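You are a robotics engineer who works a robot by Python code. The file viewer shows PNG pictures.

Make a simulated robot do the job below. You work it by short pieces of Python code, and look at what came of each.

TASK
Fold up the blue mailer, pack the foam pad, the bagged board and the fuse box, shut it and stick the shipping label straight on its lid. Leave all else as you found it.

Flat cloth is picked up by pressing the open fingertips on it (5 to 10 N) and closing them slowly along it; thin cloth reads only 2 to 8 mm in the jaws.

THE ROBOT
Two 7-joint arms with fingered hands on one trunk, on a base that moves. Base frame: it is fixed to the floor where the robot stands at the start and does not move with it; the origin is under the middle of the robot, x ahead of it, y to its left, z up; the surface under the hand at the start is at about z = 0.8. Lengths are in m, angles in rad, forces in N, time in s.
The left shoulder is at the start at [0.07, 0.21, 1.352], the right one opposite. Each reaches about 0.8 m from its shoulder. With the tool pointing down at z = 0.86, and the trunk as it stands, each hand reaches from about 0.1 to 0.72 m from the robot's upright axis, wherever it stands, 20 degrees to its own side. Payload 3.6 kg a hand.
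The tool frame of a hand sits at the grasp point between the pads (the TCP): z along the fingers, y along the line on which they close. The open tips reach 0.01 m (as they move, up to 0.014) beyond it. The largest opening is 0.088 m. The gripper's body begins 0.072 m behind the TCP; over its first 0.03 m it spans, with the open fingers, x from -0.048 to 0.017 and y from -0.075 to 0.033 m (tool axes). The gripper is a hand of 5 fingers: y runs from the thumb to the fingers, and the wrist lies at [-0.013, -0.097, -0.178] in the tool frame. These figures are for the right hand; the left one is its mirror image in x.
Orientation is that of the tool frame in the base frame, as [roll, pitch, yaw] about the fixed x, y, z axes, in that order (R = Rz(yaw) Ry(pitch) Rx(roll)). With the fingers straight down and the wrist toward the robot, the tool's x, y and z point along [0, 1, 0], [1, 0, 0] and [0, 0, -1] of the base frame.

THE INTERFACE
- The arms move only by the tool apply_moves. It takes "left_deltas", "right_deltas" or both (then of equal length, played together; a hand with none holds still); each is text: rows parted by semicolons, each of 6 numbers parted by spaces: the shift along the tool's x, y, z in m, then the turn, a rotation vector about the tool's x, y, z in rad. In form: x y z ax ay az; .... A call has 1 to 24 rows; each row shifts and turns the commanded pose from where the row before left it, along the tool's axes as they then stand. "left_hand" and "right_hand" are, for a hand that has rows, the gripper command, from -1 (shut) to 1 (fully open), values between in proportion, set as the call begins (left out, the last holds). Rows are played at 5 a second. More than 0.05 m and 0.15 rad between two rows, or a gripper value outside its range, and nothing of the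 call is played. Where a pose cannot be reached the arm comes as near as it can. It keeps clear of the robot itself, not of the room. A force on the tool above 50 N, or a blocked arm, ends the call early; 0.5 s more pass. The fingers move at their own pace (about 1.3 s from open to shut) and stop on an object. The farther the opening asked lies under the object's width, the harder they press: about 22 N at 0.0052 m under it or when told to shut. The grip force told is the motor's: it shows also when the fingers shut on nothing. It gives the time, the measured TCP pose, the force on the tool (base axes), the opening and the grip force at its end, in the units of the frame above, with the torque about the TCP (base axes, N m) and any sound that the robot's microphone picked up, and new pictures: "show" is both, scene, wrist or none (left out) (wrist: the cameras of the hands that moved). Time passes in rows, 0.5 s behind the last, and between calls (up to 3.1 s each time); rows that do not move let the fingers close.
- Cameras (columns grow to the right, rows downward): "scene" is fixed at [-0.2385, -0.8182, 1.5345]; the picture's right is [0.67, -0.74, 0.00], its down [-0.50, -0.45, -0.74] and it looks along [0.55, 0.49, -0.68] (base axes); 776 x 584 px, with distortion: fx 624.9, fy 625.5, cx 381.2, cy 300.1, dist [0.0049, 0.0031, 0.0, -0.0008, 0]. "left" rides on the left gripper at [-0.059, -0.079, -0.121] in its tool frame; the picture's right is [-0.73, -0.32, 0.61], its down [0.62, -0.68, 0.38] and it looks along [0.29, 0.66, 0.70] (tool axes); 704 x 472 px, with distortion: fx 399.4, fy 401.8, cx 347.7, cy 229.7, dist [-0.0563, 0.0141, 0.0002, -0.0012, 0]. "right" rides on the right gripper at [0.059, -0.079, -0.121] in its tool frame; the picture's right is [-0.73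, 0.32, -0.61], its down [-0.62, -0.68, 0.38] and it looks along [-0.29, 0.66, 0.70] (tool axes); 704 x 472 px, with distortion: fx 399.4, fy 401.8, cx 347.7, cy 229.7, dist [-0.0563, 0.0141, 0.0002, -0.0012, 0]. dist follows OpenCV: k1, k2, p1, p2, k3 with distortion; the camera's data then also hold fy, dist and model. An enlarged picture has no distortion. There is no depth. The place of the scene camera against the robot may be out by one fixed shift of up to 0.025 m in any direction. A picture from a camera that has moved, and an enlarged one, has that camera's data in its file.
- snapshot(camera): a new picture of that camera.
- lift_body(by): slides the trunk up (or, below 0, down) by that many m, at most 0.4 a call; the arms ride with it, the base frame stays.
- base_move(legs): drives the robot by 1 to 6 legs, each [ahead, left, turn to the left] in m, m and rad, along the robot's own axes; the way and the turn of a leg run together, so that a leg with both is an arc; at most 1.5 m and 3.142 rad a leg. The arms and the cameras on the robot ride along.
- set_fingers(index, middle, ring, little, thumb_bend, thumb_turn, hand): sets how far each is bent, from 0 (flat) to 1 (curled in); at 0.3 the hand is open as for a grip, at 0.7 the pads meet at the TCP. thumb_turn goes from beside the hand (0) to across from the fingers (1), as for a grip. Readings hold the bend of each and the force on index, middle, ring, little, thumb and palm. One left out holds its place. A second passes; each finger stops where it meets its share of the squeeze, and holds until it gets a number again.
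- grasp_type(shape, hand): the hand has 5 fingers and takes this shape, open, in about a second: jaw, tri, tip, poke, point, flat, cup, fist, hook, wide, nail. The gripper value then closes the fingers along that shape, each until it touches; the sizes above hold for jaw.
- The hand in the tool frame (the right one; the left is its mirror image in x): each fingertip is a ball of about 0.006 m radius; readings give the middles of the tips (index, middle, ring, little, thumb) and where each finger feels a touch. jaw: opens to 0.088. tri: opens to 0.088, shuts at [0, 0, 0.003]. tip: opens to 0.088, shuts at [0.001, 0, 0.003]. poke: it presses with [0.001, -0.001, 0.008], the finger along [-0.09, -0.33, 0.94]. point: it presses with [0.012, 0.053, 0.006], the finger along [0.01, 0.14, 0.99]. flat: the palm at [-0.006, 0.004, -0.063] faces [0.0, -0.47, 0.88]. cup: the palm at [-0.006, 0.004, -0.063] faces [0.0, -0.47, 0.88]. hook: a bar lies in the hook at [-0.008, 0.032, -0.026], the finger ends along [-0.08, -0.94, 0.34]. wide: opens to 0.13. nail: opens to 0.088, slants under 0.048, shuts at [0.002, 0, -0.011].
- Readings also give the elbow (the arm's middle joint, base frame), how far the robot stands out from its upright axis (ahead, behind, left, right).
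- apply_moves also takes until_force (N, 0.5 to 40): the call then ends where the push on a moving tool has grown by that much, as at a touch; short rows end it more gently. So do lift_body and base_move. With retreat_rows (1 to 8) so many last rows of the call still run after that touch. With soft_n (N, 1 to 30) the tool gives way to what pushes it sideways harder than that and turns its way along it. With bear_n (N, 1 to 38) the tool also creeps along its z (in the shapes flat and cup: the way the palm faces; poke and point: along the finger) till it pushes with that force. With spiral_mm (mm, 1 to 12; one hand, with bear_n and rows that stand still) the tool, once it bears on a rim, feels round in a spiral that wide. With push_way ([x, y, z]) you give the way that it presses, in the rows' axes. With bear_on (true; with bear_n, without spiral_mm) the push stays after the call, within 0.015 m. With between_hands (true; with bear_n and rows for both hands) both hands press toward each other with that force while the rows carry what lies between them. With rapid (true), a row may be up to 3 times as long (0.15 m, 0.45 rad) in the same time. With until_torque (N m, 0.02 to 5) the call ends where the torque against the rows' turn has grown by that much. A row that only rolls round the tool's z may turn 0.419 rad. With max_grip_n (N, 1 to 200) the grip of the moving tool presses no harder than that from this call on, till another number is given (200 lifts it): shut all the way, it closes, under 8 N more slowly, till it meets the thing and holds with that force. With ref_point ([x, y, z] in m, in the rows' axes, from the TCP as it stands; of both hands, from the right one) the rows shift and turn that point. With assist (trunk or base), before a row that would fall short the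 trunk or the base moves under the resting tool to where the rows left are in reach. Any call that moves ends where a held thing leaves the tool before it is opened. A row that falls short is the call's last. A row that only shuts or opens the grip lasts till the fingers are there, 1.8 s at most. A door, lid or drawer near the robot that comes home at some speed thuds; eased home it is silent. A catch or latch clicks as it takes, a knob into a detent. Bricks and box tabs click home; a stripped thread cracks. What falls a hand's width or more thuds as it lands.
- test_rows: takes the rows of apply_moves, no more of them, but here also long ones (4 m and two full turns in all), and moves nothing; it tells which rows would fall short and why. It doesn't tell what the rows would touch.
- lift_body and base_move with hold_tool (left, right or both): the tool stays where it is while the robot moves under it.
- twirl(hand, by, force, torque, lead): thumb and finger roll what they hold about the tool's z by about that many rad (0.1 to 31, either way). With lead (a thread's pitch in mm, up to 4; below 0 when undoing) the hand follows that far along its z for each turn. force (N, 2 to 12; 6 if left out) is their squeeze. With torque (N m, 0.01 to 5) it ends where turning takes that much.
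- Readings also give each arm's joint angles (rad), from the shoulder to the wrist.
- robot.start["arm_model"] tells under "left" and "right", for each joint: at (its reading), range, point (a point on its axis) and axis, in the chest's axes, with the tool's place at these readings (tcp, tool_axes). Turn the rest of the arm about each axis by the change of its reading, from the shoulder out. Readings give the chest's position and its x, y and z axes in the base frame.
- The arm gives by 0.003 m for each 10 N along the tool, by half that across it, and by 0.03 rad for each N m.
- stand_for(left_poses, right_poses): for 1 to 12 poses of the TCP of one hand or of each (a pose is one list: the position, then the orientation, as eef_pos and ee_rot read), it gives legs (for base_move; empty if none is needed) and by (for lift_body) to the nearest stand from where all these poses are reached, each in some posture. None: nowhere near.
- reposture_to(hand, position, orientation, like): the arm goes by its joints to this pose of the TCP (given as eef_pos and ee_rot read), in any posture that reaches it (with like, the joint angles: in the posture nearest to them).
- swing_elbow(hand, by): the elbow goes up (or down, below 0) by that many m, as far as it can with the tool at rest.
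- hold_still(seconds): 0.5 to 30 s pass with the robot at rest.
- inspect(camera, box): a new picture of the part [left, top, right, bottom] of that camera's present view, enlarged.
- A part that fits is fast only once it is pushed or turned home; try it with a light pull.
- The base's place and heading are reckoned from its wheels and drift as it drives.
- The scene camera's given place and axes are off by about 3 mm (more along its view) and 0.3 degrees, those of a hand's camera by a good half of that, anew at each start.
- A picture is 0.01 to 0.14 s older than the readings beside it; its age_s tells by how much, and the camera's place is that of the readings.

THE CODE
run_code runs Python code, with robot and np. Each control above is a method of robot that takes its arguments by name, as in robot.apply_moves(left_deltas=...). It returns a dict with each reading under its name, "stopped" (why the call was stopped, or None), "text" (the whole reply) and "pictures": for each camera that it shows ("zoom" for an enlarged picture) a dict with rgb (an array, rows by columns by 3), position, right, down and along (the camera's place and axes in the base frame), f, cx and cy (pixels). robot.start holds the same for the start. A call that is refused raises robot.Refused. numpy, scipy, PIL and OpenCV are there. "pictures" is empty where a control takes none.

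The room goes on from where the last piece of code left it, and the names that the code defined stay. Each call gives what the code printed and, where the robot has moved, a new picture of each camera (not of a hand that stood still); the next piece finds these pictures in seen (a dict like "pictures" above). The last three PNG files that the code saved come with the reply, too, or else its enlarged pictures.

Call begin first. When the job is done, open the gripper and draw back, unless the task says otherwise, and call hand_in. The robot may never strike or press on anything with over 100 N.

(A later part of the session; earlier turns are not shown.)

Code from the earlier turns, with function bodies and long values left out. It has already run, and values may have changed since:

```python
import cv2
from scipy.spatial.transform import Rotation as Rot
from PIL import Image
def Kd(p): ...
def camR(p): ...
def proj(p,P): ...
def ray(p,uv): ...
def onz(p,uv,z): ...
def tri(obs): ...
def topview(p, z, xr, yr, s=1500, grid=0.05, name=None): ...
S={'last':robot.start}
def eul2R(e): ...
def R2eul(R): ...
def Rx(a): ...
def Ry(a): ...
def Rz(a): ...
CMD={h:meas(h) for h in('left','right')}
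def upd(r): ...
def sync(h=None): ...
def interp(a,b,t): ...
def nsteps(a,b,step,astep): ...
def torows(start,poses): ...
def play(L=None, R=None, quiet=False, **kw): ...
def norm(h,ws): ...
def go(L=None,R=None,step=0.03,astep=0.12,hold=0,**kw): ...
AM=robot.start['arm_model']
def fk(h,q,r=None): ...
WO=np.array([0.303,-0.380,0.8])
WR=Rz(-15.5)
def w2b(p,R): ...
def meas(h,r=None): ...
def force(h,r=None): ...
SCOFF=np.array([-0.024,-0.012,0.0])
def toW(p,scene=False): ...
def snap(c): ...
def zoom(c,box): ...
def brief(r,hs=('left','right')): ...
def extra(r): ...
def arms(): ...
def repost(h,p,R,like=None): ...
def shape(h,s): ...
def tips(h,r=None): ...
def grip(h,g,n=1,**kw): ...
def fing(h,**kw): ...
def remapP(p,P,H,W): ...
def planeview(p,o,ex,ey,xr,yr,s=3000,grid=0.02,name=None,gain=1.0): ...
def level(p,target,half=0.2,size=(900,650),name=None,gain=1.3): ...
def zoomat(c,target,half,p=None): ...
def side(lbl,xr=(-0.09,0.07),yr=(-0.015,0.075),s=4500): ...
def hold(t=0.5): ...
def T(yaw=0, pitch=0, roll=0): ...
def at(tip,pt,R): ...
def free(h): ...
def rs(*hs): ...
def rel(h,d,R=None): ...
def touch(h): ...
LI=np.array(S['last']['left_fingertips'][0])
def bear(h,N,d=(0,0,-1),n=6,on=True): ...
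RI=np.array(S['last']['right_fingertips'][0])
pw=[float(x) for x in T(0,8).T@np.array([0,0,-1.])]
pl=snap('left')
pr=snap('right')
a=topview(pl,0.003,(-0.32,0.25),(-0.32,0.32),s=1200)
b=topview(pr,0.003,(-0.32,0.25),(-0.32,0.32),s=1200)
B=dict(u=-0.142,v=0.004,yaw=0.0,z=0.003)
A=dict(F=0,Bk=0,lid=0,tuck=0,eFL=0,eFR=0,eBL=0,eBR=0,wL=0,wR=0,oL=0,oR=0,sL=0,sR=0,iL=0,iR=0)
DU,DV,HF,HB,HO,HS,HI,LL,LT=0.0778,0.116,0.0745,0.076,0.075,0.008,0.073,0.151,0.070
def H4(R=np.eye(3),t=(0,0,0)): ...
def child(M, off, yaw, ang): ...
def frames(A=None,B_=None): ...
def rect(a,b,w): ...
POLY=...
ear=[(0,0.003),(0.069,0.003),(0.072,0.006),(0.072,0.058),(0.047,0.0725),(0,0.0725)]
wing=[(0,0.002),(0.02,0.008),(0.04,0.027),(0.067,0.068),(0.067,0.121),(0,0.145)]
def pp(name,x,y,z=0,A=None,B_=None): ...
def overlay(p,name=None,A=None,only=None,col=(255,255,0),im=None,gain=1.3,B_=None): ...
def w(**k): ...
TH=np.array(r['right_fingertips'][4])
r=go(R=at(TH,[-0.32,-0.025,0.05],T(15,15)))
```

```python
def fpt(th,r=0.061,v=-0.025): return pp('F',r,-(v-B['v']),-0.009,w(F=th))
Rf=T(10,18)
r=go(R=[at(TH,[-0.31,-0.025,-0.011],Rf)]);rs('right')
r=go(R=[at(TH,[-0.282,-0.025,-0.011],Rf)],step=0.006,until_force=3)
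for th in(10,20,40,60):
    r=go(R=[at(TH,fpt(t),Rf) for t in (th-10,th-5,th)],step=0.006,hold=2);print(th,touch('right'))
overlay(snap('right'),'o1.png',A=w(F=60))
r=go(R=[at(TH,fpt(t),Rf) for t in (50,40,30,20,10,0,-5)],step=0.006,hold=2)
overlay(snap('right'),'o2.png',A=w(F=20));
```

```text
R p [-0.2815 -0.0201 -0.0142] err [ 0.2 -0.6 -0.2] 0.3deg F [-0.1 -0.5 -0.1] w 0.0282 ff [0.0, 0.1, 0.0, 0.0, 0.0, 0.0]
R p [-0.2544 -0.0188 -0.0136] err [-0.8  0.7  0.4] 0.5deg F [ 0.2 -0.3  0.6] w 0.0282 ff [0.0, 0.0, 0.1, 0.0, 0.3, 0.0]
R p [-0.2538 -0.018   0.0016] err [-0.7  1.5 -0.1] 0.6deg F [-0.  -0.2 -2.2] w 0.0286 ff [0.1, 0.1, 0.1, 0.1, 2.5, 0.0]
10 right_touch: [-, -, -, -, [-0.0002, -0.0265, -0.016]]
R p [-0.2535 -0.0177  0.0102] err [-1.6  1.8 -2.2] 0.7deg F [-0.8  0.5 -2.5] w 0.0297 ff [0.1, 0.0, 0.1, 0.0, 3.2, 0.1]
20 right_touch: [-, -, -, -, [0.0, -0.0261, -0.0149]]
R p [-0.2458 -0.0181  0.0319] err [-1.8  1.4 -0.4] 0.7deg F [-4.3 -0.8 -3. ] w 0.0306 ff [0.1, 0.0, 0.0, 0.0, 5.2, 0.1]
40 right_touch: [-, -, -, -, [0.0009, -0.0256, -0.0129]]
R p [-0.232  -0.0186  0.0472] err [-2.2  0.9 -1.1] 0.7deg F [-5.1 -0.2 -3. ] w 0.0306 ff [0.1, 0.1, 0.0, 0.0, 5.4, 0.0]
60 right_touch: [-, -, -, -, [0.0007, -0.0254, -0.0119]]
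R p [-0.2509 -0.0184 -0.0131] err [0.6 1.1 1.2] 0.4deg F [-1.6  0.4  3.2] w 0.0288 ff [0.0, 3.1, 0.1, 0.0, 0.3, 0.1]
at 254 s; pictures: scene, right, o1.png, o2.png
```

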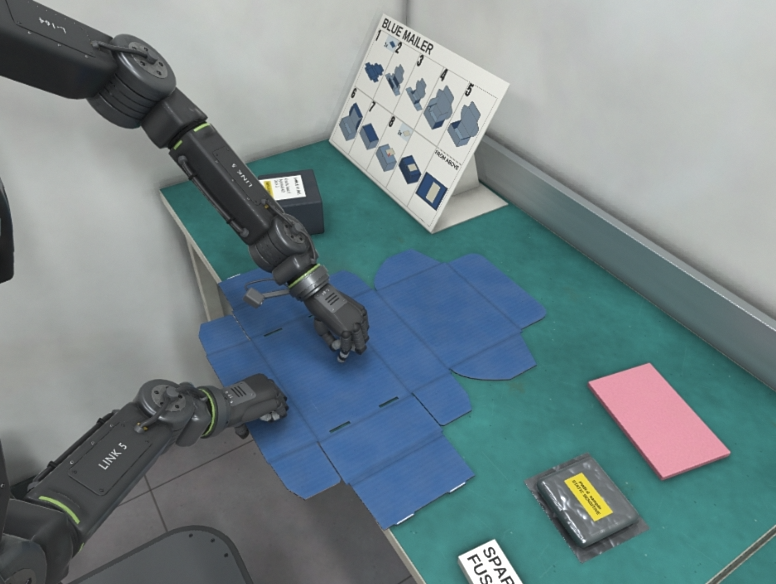

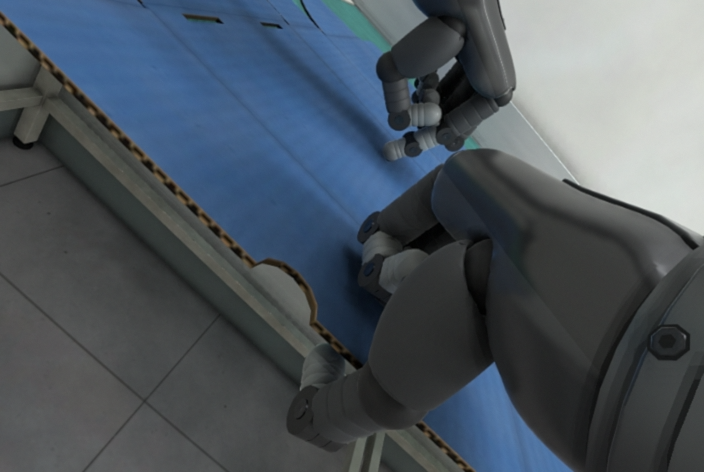

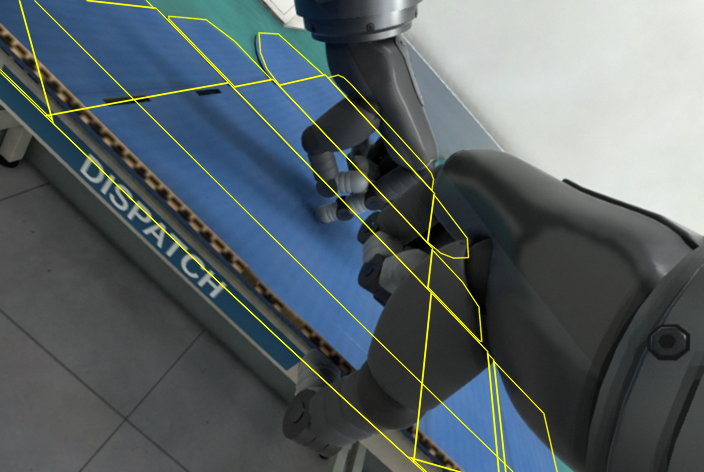

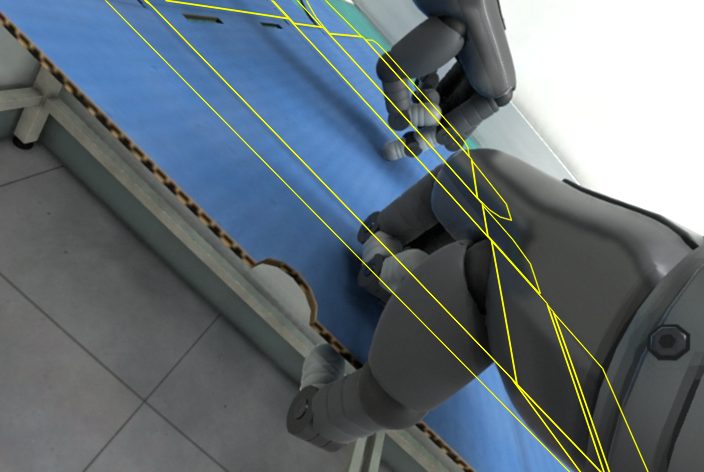

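```python
brief(S['last']);print(S['last']['left_fingertips'],S['last']['left_bend'],touch('left'),tips('left')[0])
r=go(R=[rel('right',[-0.02,0,0.004]),rel('right',[-0.05,0,0.02]),rel('right',[-0.07,-0.05,0.08])],step=0.01);rs('right')
brief(S['last'])
overlay(snap('right'),'o1.png',A=w(F=15))
p=zoom('scene',[170,230,570,540]);overlay(p,'o2.png',A=w(F=15));
```

```text
L p [-0.1134 -0.0054  0.0095] err [-0.5 -1.6 -1.5] 0.1deg F [ 1.1 -1.   9.6] w 0.0 ff [9.3, 0.0, 0.0, 0.1, 0.0, 0.0]
R p [-0.2509 -0.0184 -0.0131] err [0.6 1.1 1.2] 0.4deg F [-1.6  0.4  3.2] w 0.0288 ff [0.0, 3.1, 0.1, 0.0, 0.3, 0.1]
[[-0.0042, -0.0068, -0.002], [0.0069, -0.0027, -0.0392], [0.0209, -0.0063, -0.047], [0.0316, -0.0075, -0.0527], [-0.0048, -0.0022, -0.0344]] [0.75, 0.93, 0.95, 0.96, 1.0, 1.0] left_touch: [[-0.0064, -0.0074, 0.0048], -, -, -, -] [-0.1197 -0.0002  0.01  ]
  >> stopped in row 3 (right hand): the held thing left the tool; the commanded pose is now the measured one
STOPPED stopped in row 3 (right hand): the held thing left the tool; the commanded pose is now the measured one
R p [-0.255  -0.0179 -0.0129] err [ 66.5  51.6 -78.6] 0.4deg F [-1.2 -0.4  2.2] w 0.0288 ff [0.1, 2.1, 0.1, 0.1, 0.1, 0.1]
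L p [-0.1134 -0.0053  0.0094] err [-0.5 -1.5 -1.6] 0.1deg F [ 0.2 -0.9  8.4] w 0.0 ff [9.1, 0.1, 0.0, 0.0, 0.1, 0.1]
R p [-0.255  -0.0179 -0.0129] err [0. 0. 0.] 0.0deg F [-1.2 -0.4  2.2] w 0.0288 ff [0.1, 2.1, 0.1, 0.1, 0.1, 0.1]
at 255 s; pictures: scene, o1.png, o2.png
```

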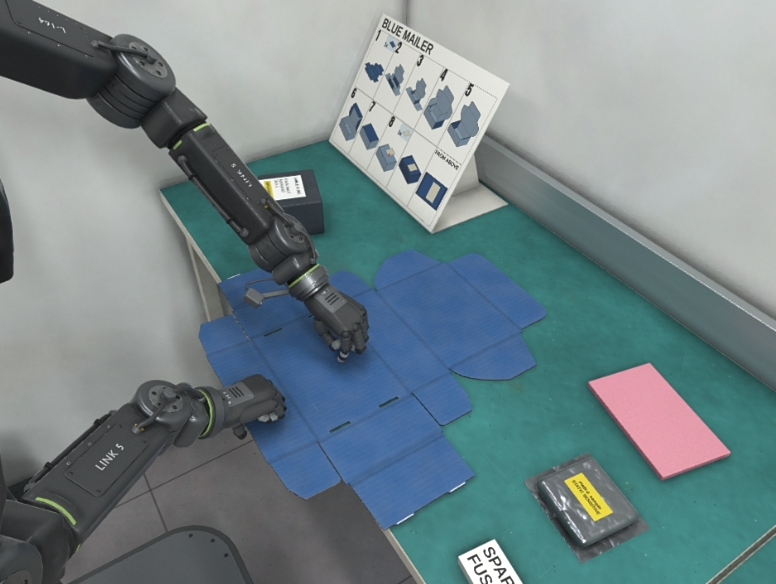

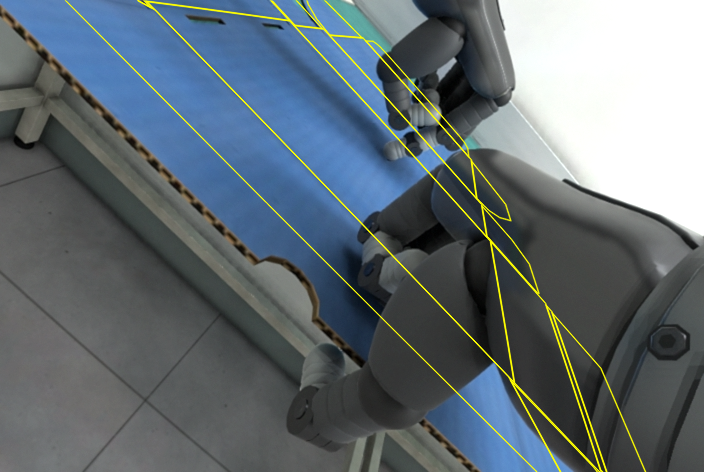

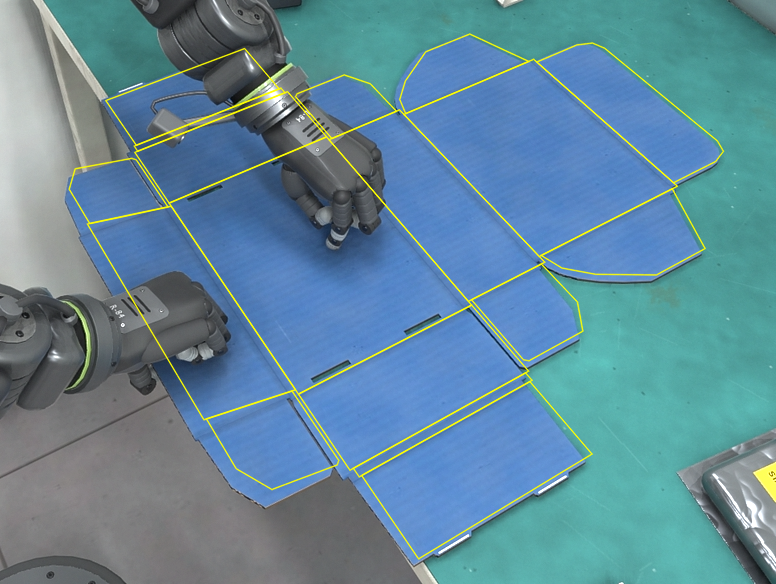

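```python
def play(L=None,R=None,quiet=False,**kw):
    import re
    n=len(L if L is not None else R);r=None;i=0;tries=0
    hs=[h for h,x in(('left',L),('right',R)) if x is not None]
    while i<n:
        a={}
        if L is not None:a['left_deltas']=torows(CMD['left'],L[i:i+24])
        if R is not None:a['right_deltas']=torows(CMD['right'],R[i:i+24])
        r=upd(robot.apply_moves(**a,**kw))
        if L is not None:CMD['left']=L[i:i+24][-1]
        if R is not None:CMD['right']=R[i:i+24][-1]
        if r['stopped']:
            for h in hs: sync(h)
            if 'held thing left' in r['stopped'] and not S.get('holding') and tries<4:
                m=re.search(r'row (\d+)',r['stopped']);i+=max(0,(int(m.group(1)) if m else 1)-2);tries+=1
                print('  (went on after: held thing left)');continue
            t=r['stopped']
            print('  STOP:',t[:110]);brief(r,hs)
            return r
        extra(r);i+=24
    if not quiet: brief(r,hs)
    return r
r=go(R=[rel('right',[-0.02,0,0.004]),rel('right',[-0.05,0,0.02]),rel('right',[-0.06,-0.05,0.08])],step=0.01);rs('right')
overlay(snap('right'),'o1.png',A=w(F=5))
p=zoom('scene',[170,230,570,540]);overlay(p,'o2.png',A=w(F=5));
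```

```text
R p [-0.3137 -0.0675  0.0663] err [ 1.3  0.4 -0.8] 0.1deg F [-0.   0.1 -0.1] w 0.0288 ff [0.0, 0.0, 0.0, 0.1, 0.0, 0.1]
at 259 s; pictures: scene, right, o1.png, o2.png
```

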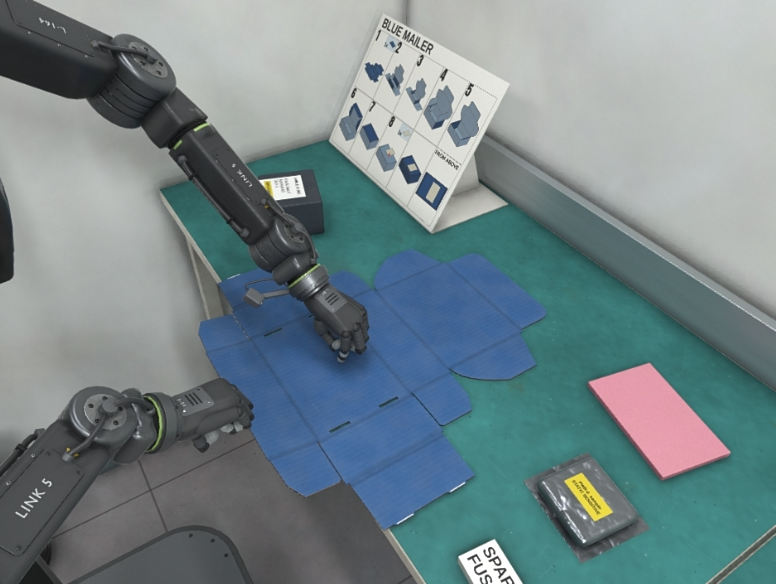

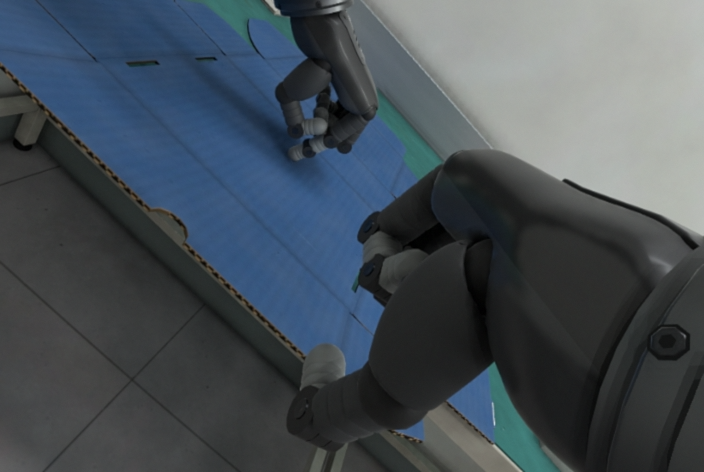

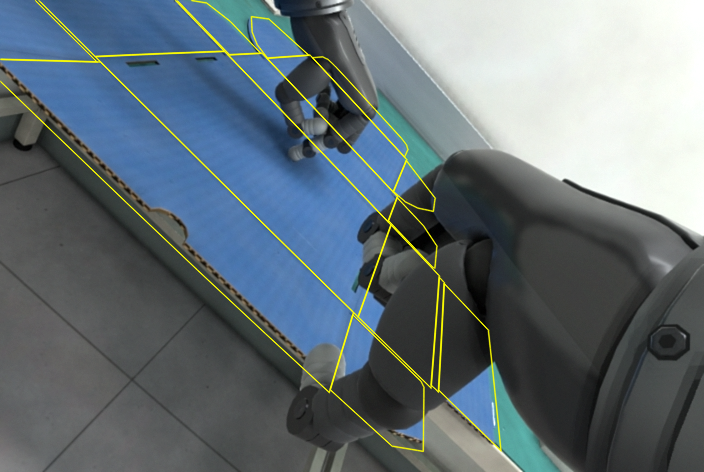

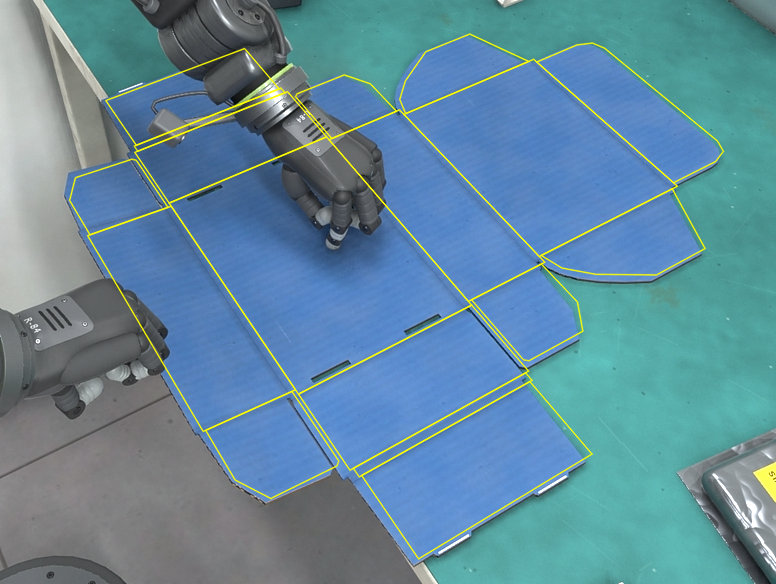

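```python
from scipy.optimize import least_squares
p=zoom('scene',[170,230,570,540])
obs=[(pp('base',-0.041,0.1095),(204,192)),(pp('base',-0.041,-0.1095),(331,371)),(pp('base',0.041,-0.1095),(422,324)),(tips('left')[0],(332,243)),(pp('base',-DU,-0.113),(291,395)),(pp('base',DU,-0.113),(468,306)),(pp('lid',0,-0.104),(541,262)),(pp('lid',0,0.104),(400,113))]
def res(d):
    q=dict(p);q['position']=p['position']+d
    return np.r_[(proj(q,[o[0] for o in obs])-np.array([o[1] for o in obs])).ravel(),d*60]
s=least_squares(res,np.zeros(3));print(s.x,s.fun.round(1));SCOFF=SCOFF+WR@s.x;print(SCOFF)
def holddown(h,pt,R,N=12,lift=0.03):
    tip=LI if h=='left' else RI;k='L' if h=='left' else 'R'
    go(**{k:at(tip,np.array(pt)+[0,0,0.014],R)},quiet=True);rs(h)
    go(**{k:rel(h,[0,0,-0.012])},step=0.002,until_force=3)
    return bear(h,N,n=4)
sync('left');go(L=rel('left',[0,0,0.025]),quiet=True);shape('left','poke');rs('left')
holddown('left',[-0.135,0.0,0.003],T(-75,22),14);print(S['last']['left_fingertips'][0])
A['F']=11
r=go(R=[at(TH,[-0.315,-0.025,0.03],Rf),at(TH,[-0.31,-0.025,0.0],Rf)]);rs('right')
r=go(R=[at(TH,fpt(6),Rf)],step=0.006)
for th in(20,40,60,80,100):
    r=go(R=[at(TH,fpt(t),Rf) for t in (th-10,th-5,th)],step=0.006,hold=1);print(th,S['last']['left_finger forces'][0])
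    if r['stopped'] or r['right_finger forces'][4]>10: break
overlay(snap('right'),'o1.png',A=w(F=100))
p=zoom('scene',[170,230,570,540]);overlay(p,'o2.png',A=w(F=100));
```

```text
[ 0.0103  0.0112 -0.0133] [-0.3  0.2  0.5  0.3  2.7 -0.4  1.8 -1.  -1.3  2.4 -1.1  0.3 -2.8 -3.   0.4  1.   0.6  0.7 -0.8]
[-0.0111 -0.0039 -0.0133]
  STOP: stopped in row 6 (left hand): the force on the tool changed by as much as was asked; the commanded pose now li
L p [-0.133   0.0014  0.0103] err [0. 0. 0.] 0.0deg F [-1.1 -0.2  0.5] w 0.0 ff [0.5, 0.0, 0.0, 0.0, 0.0, 0.1]
L p [-0.1329  0.0015  0.0094] err [ 0.1  0.1 -0.9] 0.4deg F [-0.5  1.3 14.4] w 0.0 ff [14.7, 0.1, 0.0, 0.0, 0.0, 0.1]
[-0.0024, 0.0005, 0.003]
R p [-0.2813 -0.0188 -0.0031] err [ 0.4  0.7 -0.1] 0.3deg F [-0.2  1.   0. ] w 0.0288 ff [0.0, 0.0, 0.0, 0.0, 0.1, 0.1]
R p [-0.253  -0.0192 -0.003 ] err [ 0.1  0.3 -0.4] 0.3deg F [ 0.2 -0.8  0.3] w 0.0288 ff [0.0, 0.1, 0.0, 0.1, 0.0, 0.0]
R p [-0.2524 -0.0202  0.0128] err [-0.5 -0.7  0.4] 0.3deg F [-0.4  0.2 -1.3] w 0.0287 ff [0.0, 0.0, 0.0, 0.1, 1.2, 0.0]
20 12.5
R p [-0.2448 -0.0194  0.033 ] err [-0.8  0.1  0.7] 0.3deg F [-1.5  0.1 -3.8] w 0.0299 ff [0.0, 0.1, 0.0, 0.1, 3.7, 0.0]
40 15.1
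R p [-0.2314 -0.0196  0.0474] err [-1.6 -0.1 -0.9] 0.4deg F [-2.6 -0.6 -2.8] w 0.0301 ff [0.0, 0.0, 0.0, 0.0, 4.1, 0.0]
60 14.3
R p [-0.2122 -0.0195  0.0589] err [-1.3 -0.   0.4] 0.3deg F [-3.3  0.4 -3.7] w 0.0301 ff [0.0, 0.0, 0.0, 0.0, 4.0, 0.0]
80 13.7
R p [-0.1897 -0.0204  0.0626] err [ 0. -1.  1.] 0.2deg F [-3.8 -0.3 -1.4] w 0.0302 ff [0.1, 0.1, 0.0, 0.0, 3.7, 0.0]
100 13.6
at 275 s; pictures: scene, right, left, o1.png, o2.png
```

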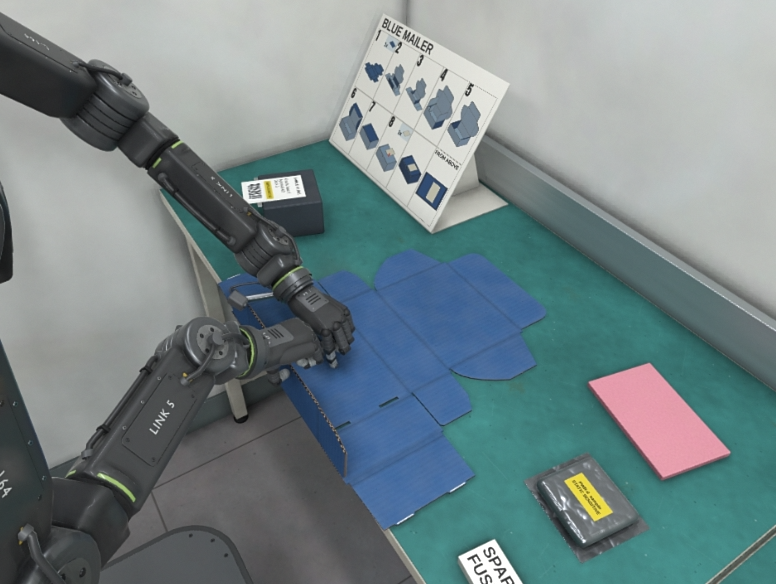

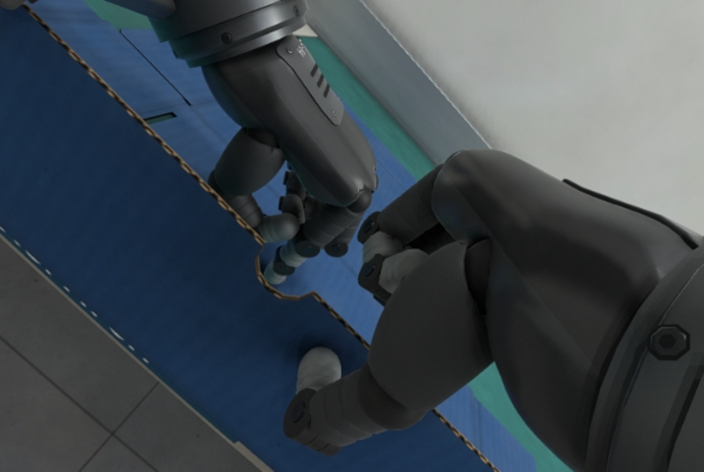

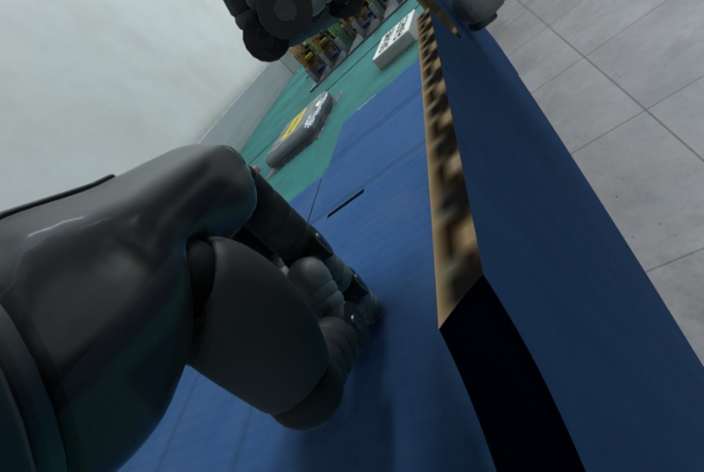

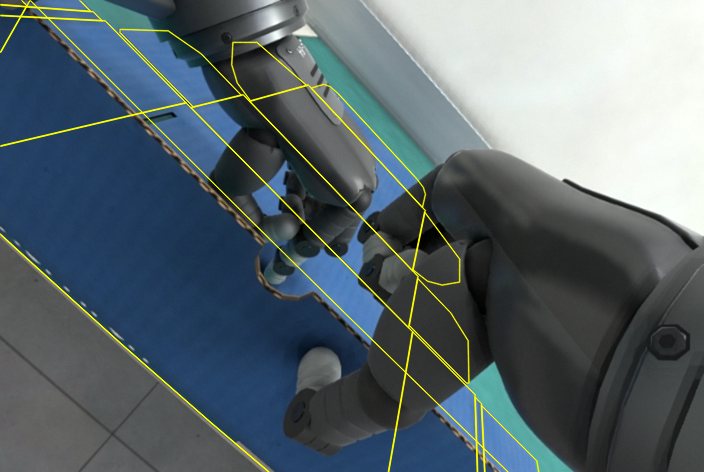

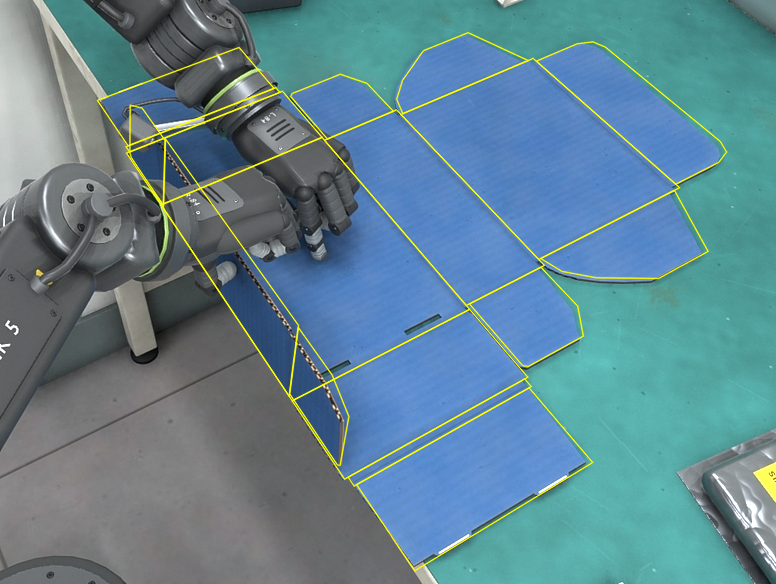

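```python
print('left cam',snap('left')['position'])
for th in(90,80,70,60,50):
    r=go(R=[at(TH,fpt(t),Rf) for t in (th+5,th)],step=0.006,hold=1,quiet=True);print(th,r['right_finger forces'],tips('right')[4])
r=go(R=rel('right',[-0.04,-0.02,0.02]));rs('right')
def cylang(p,uv,name,r,key,lo=-20,hi=200):
    # angle of crease `key` at which the line x=r of panel `name` meets the pixel's ray
    best=None;o=p['position'];d=ray(p,[uv])[0];out=[]
    ths=np.arange(lo,hi,0.5);ds=[]
    for t in ths:
        M=frames(w(**{key:t}))[name];a=(M@np.array([r,0,-0.0015,1]))[:3];e=M[:3,1]
        n=np.cross(d,e);ds.append(np.dot(a-o,n)/np.linalg.norm(n))
    ds=np.array(ds);return ths[:-1][ds[:-1]*ds[1:]<=0]
pr=snap('right');overlay(pr,'o1.png',A=w(F=65),only=['base','F','eFL','eFR'])
p=zoom('scene',[170,230,570,540]);overlay(p,'o2.png',A=w(F=65));
```

```text
left cam [-0.2201  0.0991  0.0924]
90 [0.0, 0.0, 0.0, 0.1, 2.0, 0.0] [-0.23   -0.0238  0.0635]
80 [0.1, 0.0, 0.0, 0.0, 1.7, 0.1] [-0.2383 -0.0249  0.0616]
70 [0.1, 0.1, 0.0, 0.0, 0.3, 0.0] [-0.2491 -0.0242  0.0569]
60 [0.0, 0.1, 0.1, 0.0, 0.0, 0.1] [-0.2574 -0.0243  0.0503]
50 [0.1, 0.1, 0.0, 0.0, 0.0, 0.0] [-0.2657 -0.0252  0.0442]
R p [-0.2769 -0.0408  0.0618] err [ 0.7 -1.3  0.9] 0.3deg F [-0.2  1.2 -0.3] w 0.0285 ff [0.0, 0.0, 0.0, 0.1, 0.1, 0.0]
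at 282 s; pictures: scene, right, o1.png, o2.png
```

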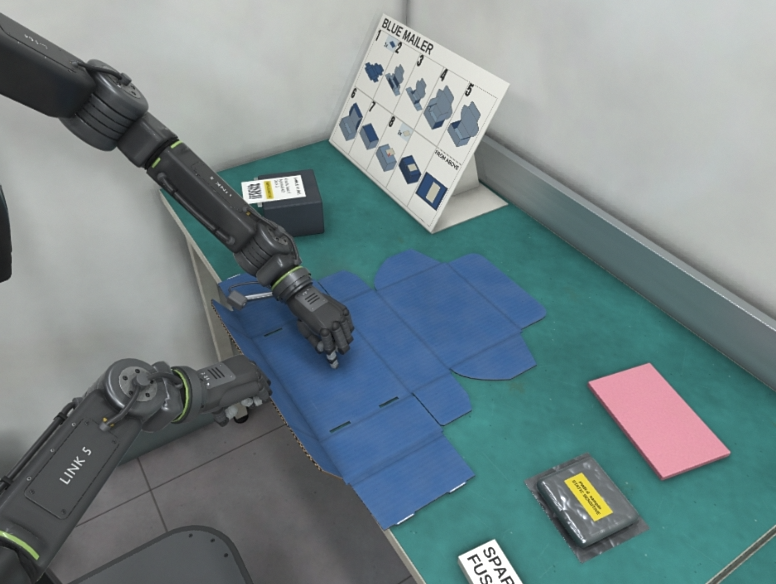

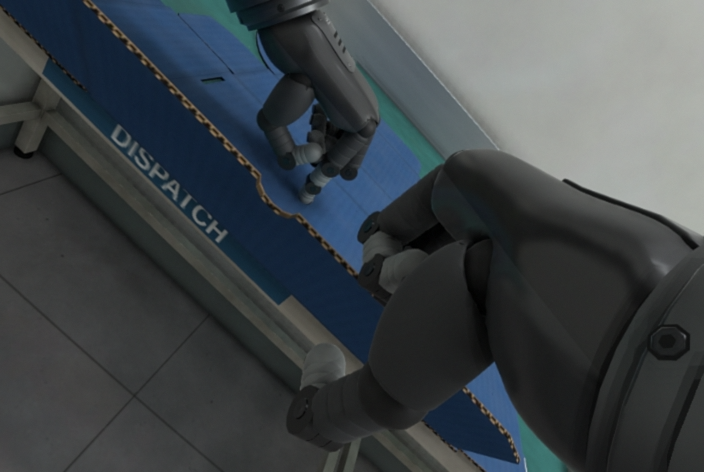

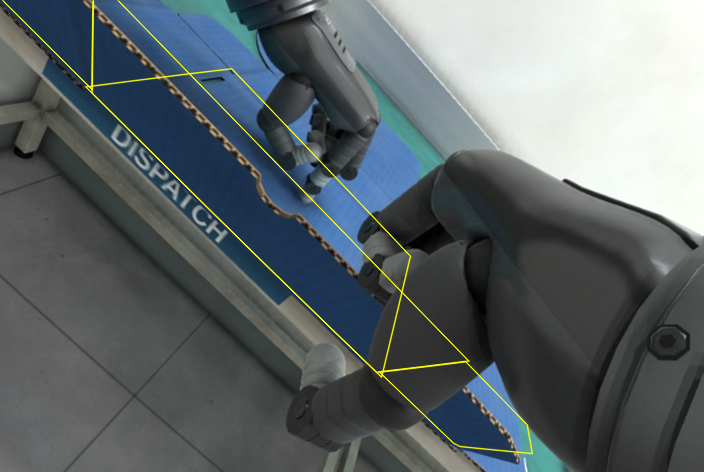

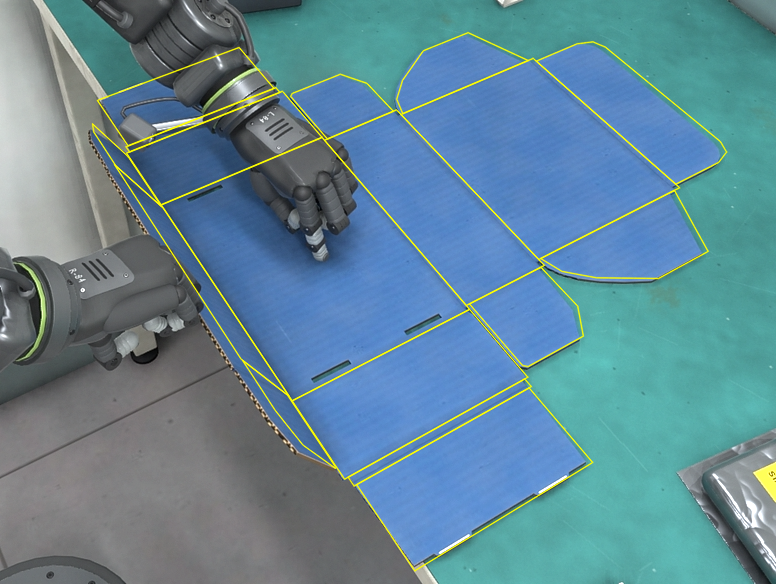

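```python
A['F']=57
MCP=np.array([[0.008,0.029,-0.070],[-0.008,0.030,-0.071],[-0.023,0.025,-0.072],[-0.036,0.017,-0.078]])
FL=np.array([[0.040,0.0215,0.014],[0.044,0.024,0.015],[0.041,0.022,0.014],[0.033,0.018,0.014]])
TIPS={'jaw':[[0.0045,0.0492,0.0015],[-0.0086,0.0495,0.0024],[-0.0235,0.0503,-0.0002],[-0.0357,0.0479,-0.0157],[0,-0.0501,0.001]],
 'shut':[[0.005,0.006,0.003],[-0.009,0.006,0.003],[-0.023,0.006,0],[-0.036,0.008,-0.01],[0,-0.007,0.003]],
 'half':[[0.005,0.026,0.003],[-0.009,0.026,0.003],[-0.023,0.026,0],[-0.036,0.026,-0.012],[0,-0.026,0.003]],
 'wide':[[0.0047,0.0691,-0.0112],[-0.0084,0.0651,-0.0079],[-0.0238,0.0625,-0.0096],[-0.0387,0.056,-0.0226],[-0.0004,-0.0705,-0.0123]],
 'flat':[[0.0095,0.0807,-0.0202],[-0.0088,0.0896,-0.0158],[-0.0267,0.0819,-0.0201],[-0.0458,0.0634,-0.0309],[0.0335,0.0466,-0.0402]],
 'point':[[0.0101,0.0496,0.0012],[-0.0076,-0.0058,-0.0474],[-0.0211,-0.0079,-0.0532],[-0.0307,-0.0075,-0.0554],[0.0146,0.026,-0.0214]],
 'poke':[[0.0024,0.0001,0.0022],[-0.0069,-0.0027,-0.0392],[-0.0209,-0.0063,-0.047],[-0.0316,-0.0075,-0.0527],[0.0048,-0.0022,-0.0344]],
 'thook':[[0.0055,-0.0038,-0.0486],[-0.0066,-0.0033,-0.0388],[-0.0203,-0.0056,-0.0471],[-0.0309,-0.0075,-0.052],[-0.0005,-0.0265,-0.0118]]}
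THUMB={'jaw':[[0,-0.035,-0.047],[0,-0.045,-0.018]],'shut':[[0,-0.028,-0.046],[0,-0.016,-0.016]],'half':[[0,-0.032,-0.046],[0,-0.031,-0.016]],'wide':[[0,-0.035,-0.048],[0,-0.054,-0.024]],
 'flat':[[0.025,0.008,-0.062],[0.032,0.032,-0.048]],'point':[[0.02,-0.002,-0.052],[0.018,0.014,-0.028]],'poke':[[0.005,-0.033,-0.046],[0.009,-0.009,-0.024]],'thook':[[0,-0.040,-0.047],[0,-0.044,-0.020]]}
def fingerpts(i,tip):
    m=MCP[i];L=FL[i];t=np.array(tip);d=t[1:]-m[1:];D=np.linalg.norm(d)
    bs=np.radians(np.arange(0,115,1.));c=L[0]+L[1]*np.exp(-1j*bs)+L[2]*np.exp(-1.7j*bs)
    k=np.argmin(abs(abs(c)-D));sc=D/abs(c[k]);dz=complex(d[1],d[0]);ro=dz/c[k]
    P=[0,L[0]*ro,(L[0]+L[1]*np.exp(-1j*bs[k]))*ro,dz];fr=np.r_[0,np.cumsum(L)/L.sum()]
    return [np.array([m[0]+(t[0]-m[0])*f,m[1]+np.imag(z),m[2]+np.real(z)]) for z,f in zip(P,fr)]
def handsph(shape_,tp=None):
    tp=np.array(TIPS[shape_] if tp is None else tp);out=[]
    def seg(a,b,ra,rb,nm):
        n=max(2,int(np.linalg.norm(np.array(b)-a)/0.006)+1)
        for t in np.linspace(0,1,n): out.append((np.array(a)+(np.array(b)-a)*t,ra+(rb-ra)*t,nm))
    for i,nm in enumerate(['index','middle','ring','little']):
        P=fingerpts(i,tp[i]);seg(P[0],P[1],0.009,0.0075,nm+'1');seg(P[1],P[2],0.0075,0.0065,nm+'2');seg(P[2],P[3],0.0062,0.006,nm+'3')
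    a,b=THUMB[shape_];seg([0.006,-0.02,-0.08],a,0.015,0.011,'thumb1');seg(a,b,0.009,0.008,'thumb2');seg(b,tp[4],0.0075,0.006,'thumb3')
    for x in(0.002,-0.014,-0.031):
        seg([x,0.02,-0.076],[x,-0.04,-0.098],0.014,0.019,'palm')
    wr=np.array([-0.013,-0.097,-0.178]);ax=np.array([0,0.6035,0.797])
    out+=[(wr+0.075*ax,0.035,'flange'),(wr+0.045*ax,0.04,'flange'),(wr,0.05,'wrist'),(np.array([0.062,-0.085,-0.128]),0.021,'cam')]
    seg([0.055,-0.085,-0.128],wr+0.06*ax,0.008,0.008,'bracket')
    return np.array([o[0] for o in out]),np.array([o[1] for o in out]),[o[2] for o in out]
HS_={k:handsph(k) for k in TIPS}
def hworld(h,sh,pose):
    C,r_,nm=HS_[sh];C=C*([-1,1,1] if h=='left' else 1)
    return C@pose[1].T+pose[0],r_,nm
def polyd(P,poly):
    V=np.array(poly);d=np.full(len(P),1e9);ins=np.zeros(len(P),bool)
    for a,b in zip(V,np.roll(V,-1,0)):
        e=b-a;t=np.clip((P-a)@e/(e@e),0,1);d=np.minimum(d,np.linalg.norm(P-a-t[:,None]*e,axis=1))
        if a[1]!=b[1]: ins^=((a[1]>P[:,1])!=(b[1]>P[:,1]))&(P[:,0]<a[0]+(P[:,1]-a[1])*e[0]/e[1])
    return np.where(ins,0,d)
OBST={'table':([-0.204,-1.5,-0.04],[0.6,0.64,0]),'printer':([-0.10,0.305,0],[0.07,0.49,0.085]),'bag':([-0.04,-0.435,0],[0.08,-0.305,0.03]),'fuse':([-0.17,-0.425,0],[-0.105,-0.34,0.03]),
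 'foam':([0.13,-0.43,0],[0.28,-0.235,0.014]),'board':([0.19,0.195,0],[0.39,0.64,0.27]),'back':([0.38,-1.5,0],[0.6,1,2]),'rack':([-0.2,-1.2,0],[0.2,-0.63,0.12])}
def clear(h,sh,pose,A_=None,other=None,thr=0.008,B_=None,pr=True):
    C,r_,nm=hworld(h,sh,pose);M=frames(A_,B_);res={}
    def add(k,d):
        for i in np.where(d<thr)[0]:
            key=(k,nm[i]);res[key]=min(res.get(key,1),d[i])
    for k,poly in POLY.items():
        Lc=(C-M[k][:3,3])@M[k][:3,:3];dz=np.maximum(abs(Lc[:,2]+0.0015)-0.0015,0)
        add(k,np.hypot(polyd(Lc[:,:2],poly),dz)-r_)
    for k,(lo,hi) in OBST.items():
        add(k,np.linalg.norm(np.maximum(0,np.maximum(np.array(lo)-C,C-np.array(hi))),axis=1)-r_)
    if other is not None:
        C2,r2,_=hworld(*other);add('OTHER',(np.linalg.norm(C[:,None]-C2[None],axis=2)-r2[None]).min(1)-r_)
    s=' '.join('%s/%s:%d'%(k[0],k[1],round(v*1000)) for k,v in sorted(res.items(),key=lambda x:x[1])[:12])
    if pr: print(h,sh,'|',s)
    return res
def ik(h,pose,du=0,dv=0,dz=0,seeds=None):
    pb,Rb=w2b(np.array(pose[0])-[du,dv,dz],pose[1]);rg=np.array(AM[h]['range']);best=None
    for q0 in seeds or [S['last'][h+'_joint angles'],[0.2,0.8,-0.8,1.6,0.3,-0.2,0.4],[1.0,0.6,-1.9,1.3,-0.4,0,1.6]]:
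        def f(q):
            p,R,_,_=fk(h,q);return np.r_[(p-pb)*10,Rot.from_matrix(R.T@Rb).as_rotvec(),0.004*(q-rg.mean(1))/(rg[:,1]-rg[:,0])*4]
        s=least_squares(f,np.clip(q0,rg[:,0]+0.05,rg[:,1]-0.05),bounds=(rg[:,0]+0.03,rg[:,1]-0.03),max_nfev=60)
        e=np.linalg.norm(s.fun[:6])
        if best is None or e<best[0]-1e-3: best=(e,s.x)
        if e<0.005:break
    return round(best[0],3),best[1].round(2),(WR.T@(fk(h,best[1])[2][3]-WO)+[du,dv,dz]).round(2)
RFI=np.array(TIPS['flat'][0]);LFM=np.array(TIPS['flat'][1])*[-1,1,1]
hu=B['u']+DU
for du,dz in((0,0),(0.08,0),(0.08,-0.08),(0.04,-0.1)):
    print(du,dz)
    print(' spat',ik('right',at(RFI,[hu+0.13,-0.09,0.008],T(70,15)),du,0,dz))
    print(' spat90',ik('right',at(RFI,[hu,-0.09,0.13],T(70,15)),du,0,dz))
    print(' spat130',ik('right',at(RFI,[hu-0.09,-0.09,0.10],T(70,15)),du,0,dz))
    print(' pinch',ik('left',(pp('F',0.055,-0.03),T(0,25)),du,0,dz))
    print(' hold',ik('left',at(LFM,[B['u']+0.02,-0.07,0.007],T(-25,-8)),du,0,dz))
clear('right','flat',at(RFI,[hu+0.13,-0.09,0.012],T(70,15)),thr=0.015);
clear('left','flat',at(LFM,[B['u']+0.02,-0.07,0.008],T(-25,-8)),w(Bk=130,lid=12),thr=0.02);
clear('left','half',(pp('F',0.055,-0.03),T(0,25)),thr=0.02);
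```

```text
0 0
 spat (np.float64(0.444), array([ 0.79,  0.16, -1.24,  0.19, -0.66,  0.57,  1.03]), array([-0.27, -0.23,  0.35]))
 spat90 (np.float64(0.0), array([ 0.95,  0.83, -1.7 ,  1.34, -0.53,  0.45,  1.42]), array([-0.31, -0.41,  0.42]))
 spat130 (np.float64(0.0), array([ 0.86,  0.96, -1.8 ,  1.58, -0.27,  0.26,  1.07]), array([-0.35, -0.44,  0.42]))
 pinch (np.float64(0.0), array([-0.34,  0.25, -0.88,  1.75, -1.23, -0.9 ,  1.46]), array([-0.58,  0.27,  0.26]))
 hold (np.float64(0.0), array([ 0.33,  0.23, -1.25,  1.5 ,  0.  , -1.05,  0.86]), array([-0.39,  0.26,  0.27]))
0.08 0
 spat (np.float64(0.112), array([ 0.73,  0.22, -1.21,  0.2 , -0.67,  0.84,  1.  ]), array([-0.2 , -0.25,  0.33]))
 spat90 (np.float64(0.0), array([ 0.53,  0.99, -1.27,  1.66,  2.03, -0.42, -1.36]), array([-0.31, -0.45,  0.4 ]))
 spat130 (np.float64(0.0), array([ 0.7 ,  1.09, -1.77,  1.8 , -0.02,  0.14,  0.7 ]), array([-0.31, -0.46,  0.42]))
 pinch (np.float64(0.0), array([-0.6 ,  0.22, -0.82,  1.79, -1.52, -0.84,  1.59]), array([-0.57,  0.26,  0.29]))
 hold (np.float64(0.0), array([ 0.21,  0.29, -1.35,  1.67, -0.16, -1.14,  1.  ]), array([-0.35,  0.28,  0.26]))
0.08 -0.08
 spat (np.float64(0.0), array([ 0.84,  0.58, -1.5 ,  0.85, -0.57,  0.69,  1.32]), array([-0.21, -0.35,  0.3 ]))
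 spat90 (np.float64(0.0), array([ 1.44,  1.07, -2.25,  1.9 , -0.18,  0.18,  1.22]), array([-0.25, -0.46,  0.44]))
 spat130 (np.float64(0.0), array([ 0.15,  1.22, -0.98,  2.08,  1.61, -0.35, -0.99]), array([-0.38, -0.48,  0.35]))
 pinch (np.float64(0.0), array([-0.5 ,  0.37, -1.04,  2.1 ,  1.84,  1.12, -1.79]), array([-0.54,  0.31,  0.21]))
 hold (np.float64(0.0), array([ 0.72,  0.32, -1.82,  1.96,  0.13, -1.38,  1.43]), array([-0.22,  0.29,  0.24]))
0.04 -0.1
 spat (np.float64(0.0), array([ 0.9 ,  0.45, -1.42,  0.61, -0.65,  0.84,  1.34]), array([-0.23, -0.31,  0.28]))
 spat90 (np.float64(0.0), array([ 1.37,  1.06, -2.06,  1.81, -0.6 ,  0.29,  1.67]), array([-0.29, -0.46,  0.41]))
 spat130 (np.float64(0.0), array([ 0.25,  1.17, -0.94,  2.03,  1.64, -0.46, -0.95]), array([-0.4 , -0.48,  0.32]))
 pinch (np.float64(0.0), array([-0.39,  0.37, -1.04,  2.16,  2.  ,  1.17, -1.9 ]), array([-0.55,  0.3 ,  0.17]))
 hold (np.float64(0.0), array([ 0.65,  0.35, -1.6 ,  1.94,  0.17, -1.38,  1.21]), array([-0.28,  0.29,  0.22]))
right flat | lid/middle3:1 lid/index3:3 wR/ring3:3 lid/ring3:3 table/middle3:4 table/index3:6 table/ring3:6 wR/index3:7 wR/middle3:9 wR/little3:9 wR/ring2:9 lid/middle2:12
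left flat | tuck/wrist:-43 tuck/flange:-31 lid/flange:-25 base/middle3:-1 table/middle3:2 lid/wrist:3 base/ring3:4 base/index3:5 lid/bracket:7 tuck/bracket:7 lid/palm:7 table/ring3:7
left half | F/thumb3:17 F/thumb2:17 F/index3:19 F/middle3:19 F/ring3:20
at 282 s; pictures: none, as the robot has not moved
```

```python
def drawhand(im,p,h,sh,pose,col=(255,60,60)):
    C,r_,nm=hworld(h,sh,pose);uv=proj(p,C);d=(C-p['position'])@p['along']
    for (a,b),r,dd in zip(uv,r_,d):
        if dd>0.02 and abs(a)<3000 and abs(b)<3000: cv2.circle(im,(int(a),int(b)),int(p['f']*r/dd),col,1,cv2.LINE_AA)
    return im
p=zoom('scene',[0,130,420,520]);im=np.array(p['rgb']).copy()
drawhand(im,p,'left','poke',meas('left'));drawhand(im,p,'right','thook',meas('right'),(60,255,60));Image.fromarray(im).save('o1.png')
def mind(res,skip=('base','table')): 
    v=[(d,k) for k,d in res.items() if k[0] not in skip];return min(v) if v else (1,None)
for F in(57,39,20):
    out=[]
    for u0 in(-0.04,-0.02,0,0.02):
        for pitch in(-5,0,5,10,15,20):
            for yaw in(0,-25,-50,-75):
                res=clear('left','flat',at(LFM,[B['u']+u0,-0.06,0.008],T(yaw,pitch)),w(Bk=130,lid=10,F=F),thr=0.05,pr=False)
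                out.append((mind(res),u0,pitch,yaw))
    out.sort(key=lambda x:-x[0][0]);print(F)
    for o in out[:5]:print('  ',round(o[0][0]*1000),o[0][1],o[1:])
```

```text
57
   -2 ('F', 'flange') (0.02, 5, -25)
   -4 ('F', 'thumb1') (-0.02, -5, 0)
   -4 ('F', 'thumb1') (0, 0, 0)
   -6 ('F', 'palm') (0.02, 5, 0)
   -7 ('F', 'flange') (0, 10, -50)
39
   13 ('F', 'flange') (0.02, 5, 0)
   11 ('F', 'palm') (0, 5, -25)
   8 ('F', 'thumb1') (-0.04, -5, 0)
   8 ('F', 'thumb1') (0, 5, 0)
   8 ('F', 'thumb1') (-0.02, 0, 0)
20
   24 ('tuck', 'wrist') (-0.02, 0, 0)
   21 ('oR', 'thumb3') (0, 5, 0)
   21 ('tuck', 'wrist') (0.02, 10, -25)
   21 ('F', 'thumb1') (-0.02, 5, 0)
   20 ('F', 'little3') (-0.04, -5, 0)
at 282 s; pictures: o1.png
```

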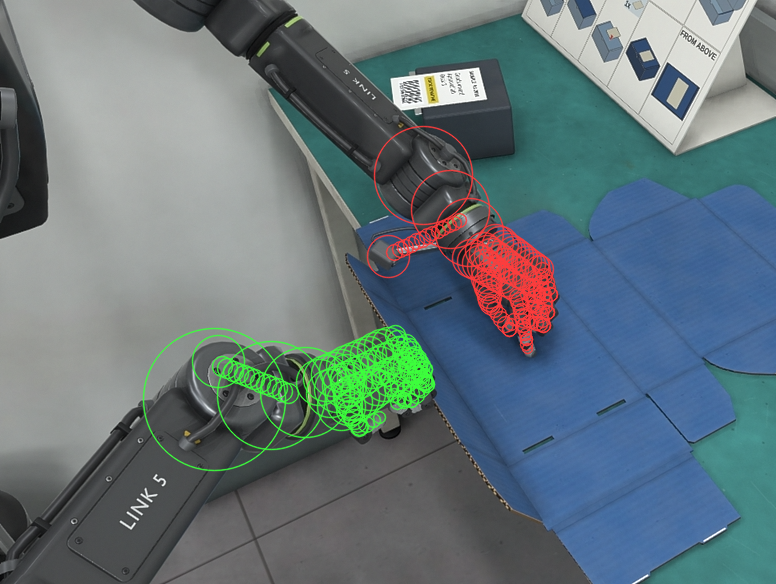

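```python
sync()
r=go(L=rel('left',[0,0.02,0.11]),R=[rel('right',[-0.02,-0.05,0.08])]);rs()
r=go(L=([-0.24,0.12,0.20],T(-10,15)),R=([-0.16,-0.26,0.20],T(45,12)));rs()
shape('right','flat');shape('left','jaw')
r=upd(robot.base_move(legs=[[0.06,0,0]]));extra(r)
r=upd(robot.lift_body(by=-0.07));extra(r);sync();arms();brief(r)
Rp=T(0,27);P=pp('F',0.052,-0.03,-0.0015)
r=go(L=(P-0.06*Rp[:,2],Rp),left_hand=0.0);rs();arms()
overlay(snap('left'),'o1.png');overlay(snap('right'),'o2.png');
```

```text
L p [-0.1313  0.0216  0.1126] err [ 1.3 -0.7 -6. ] 0.4deg F [-0.6 -0.5 -0.1] w 0.0 ff [0.0, 0.1, 0.0, 0.1, 0.1, 0.0]
R p [-0.2989 -0.0919  0.1406] err [-2.  -1.1 -1.2] 0.2deg F [0.3 0.8 0.2] w 0.0285 ff [0.1, 0.0, 0.0, 0.0, 0.0, 0.0]
L p [-0.2408  0.1183  0.2002] err [-0.8 -1.7  0.2] 0.2deg F [0.6 0.8 1. ] w 0.0 ff [0.1, 0.0, 0.0, 0.0, 0.0, 0.1]
R p [-0.1585 -0.2599  0.2003] err [1.5 0.1 0.3] 0.4deg F [-0.8  0.1 -0.8] w 0.0285 ff [0.0, 0.1, 0.1, 0.1, 0.0, 0.0]
left q [0.468, 0.951, -1.527, 2.513, -0.398, -1.419, 1.445] elbowW [-0.3385  0.4448  0.303 ]
right q [0.463, 1.445, -1.103, 2.087, 1.311, -0.243, -0.227] elbowW [-0.3916 -0.5075  0.4329]
chestW [-0.4999  0.0026  0.482 ] base [-0.176, -0.2437, -0.275]
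L p [-0.18    0.1174  0.1317] err [0. 0. 0.] 0.0deg F [-0.6 -0.7 -0.5] w 0.088 ff [0.1, 0.0, 0.1, 0.0, 0.1, 0.1]
R p [-0.0991 -0.2598  0.1321] err [0. 0. 0.] 0.0deg F [-0.6 -0.3 -0.8] w 0.0803 ff [0.0, 0.0, 0.0, 0.0, 0.0, 0.1]
L p [-0.2773  0.0345  0.0978] err [-0.7  0.5 -1.5] 0.2deg F [ 0.   0.3 -1.1] w 0.0439 ff [0.0, 0.0, 0.0, 0.0, 0.1, 0.1]
left q [-0.454, 0.447, -1.18, 2.225, -1.328, -1.267, 1.332] elbowW [-0.5478  0.3203  0.2193]
right q [0.463, 1.442, -1.103, 2.084, 1.311, -0.243, -0.229] elbowW [-0.3916 -0.5062  0.4304]
chestW [-0.5014  0.0011  0.4822] base [-0.1761, -0.2437, -0.275]
at 295 s; pictures: scene, right, left, o1.png, o2.png
```

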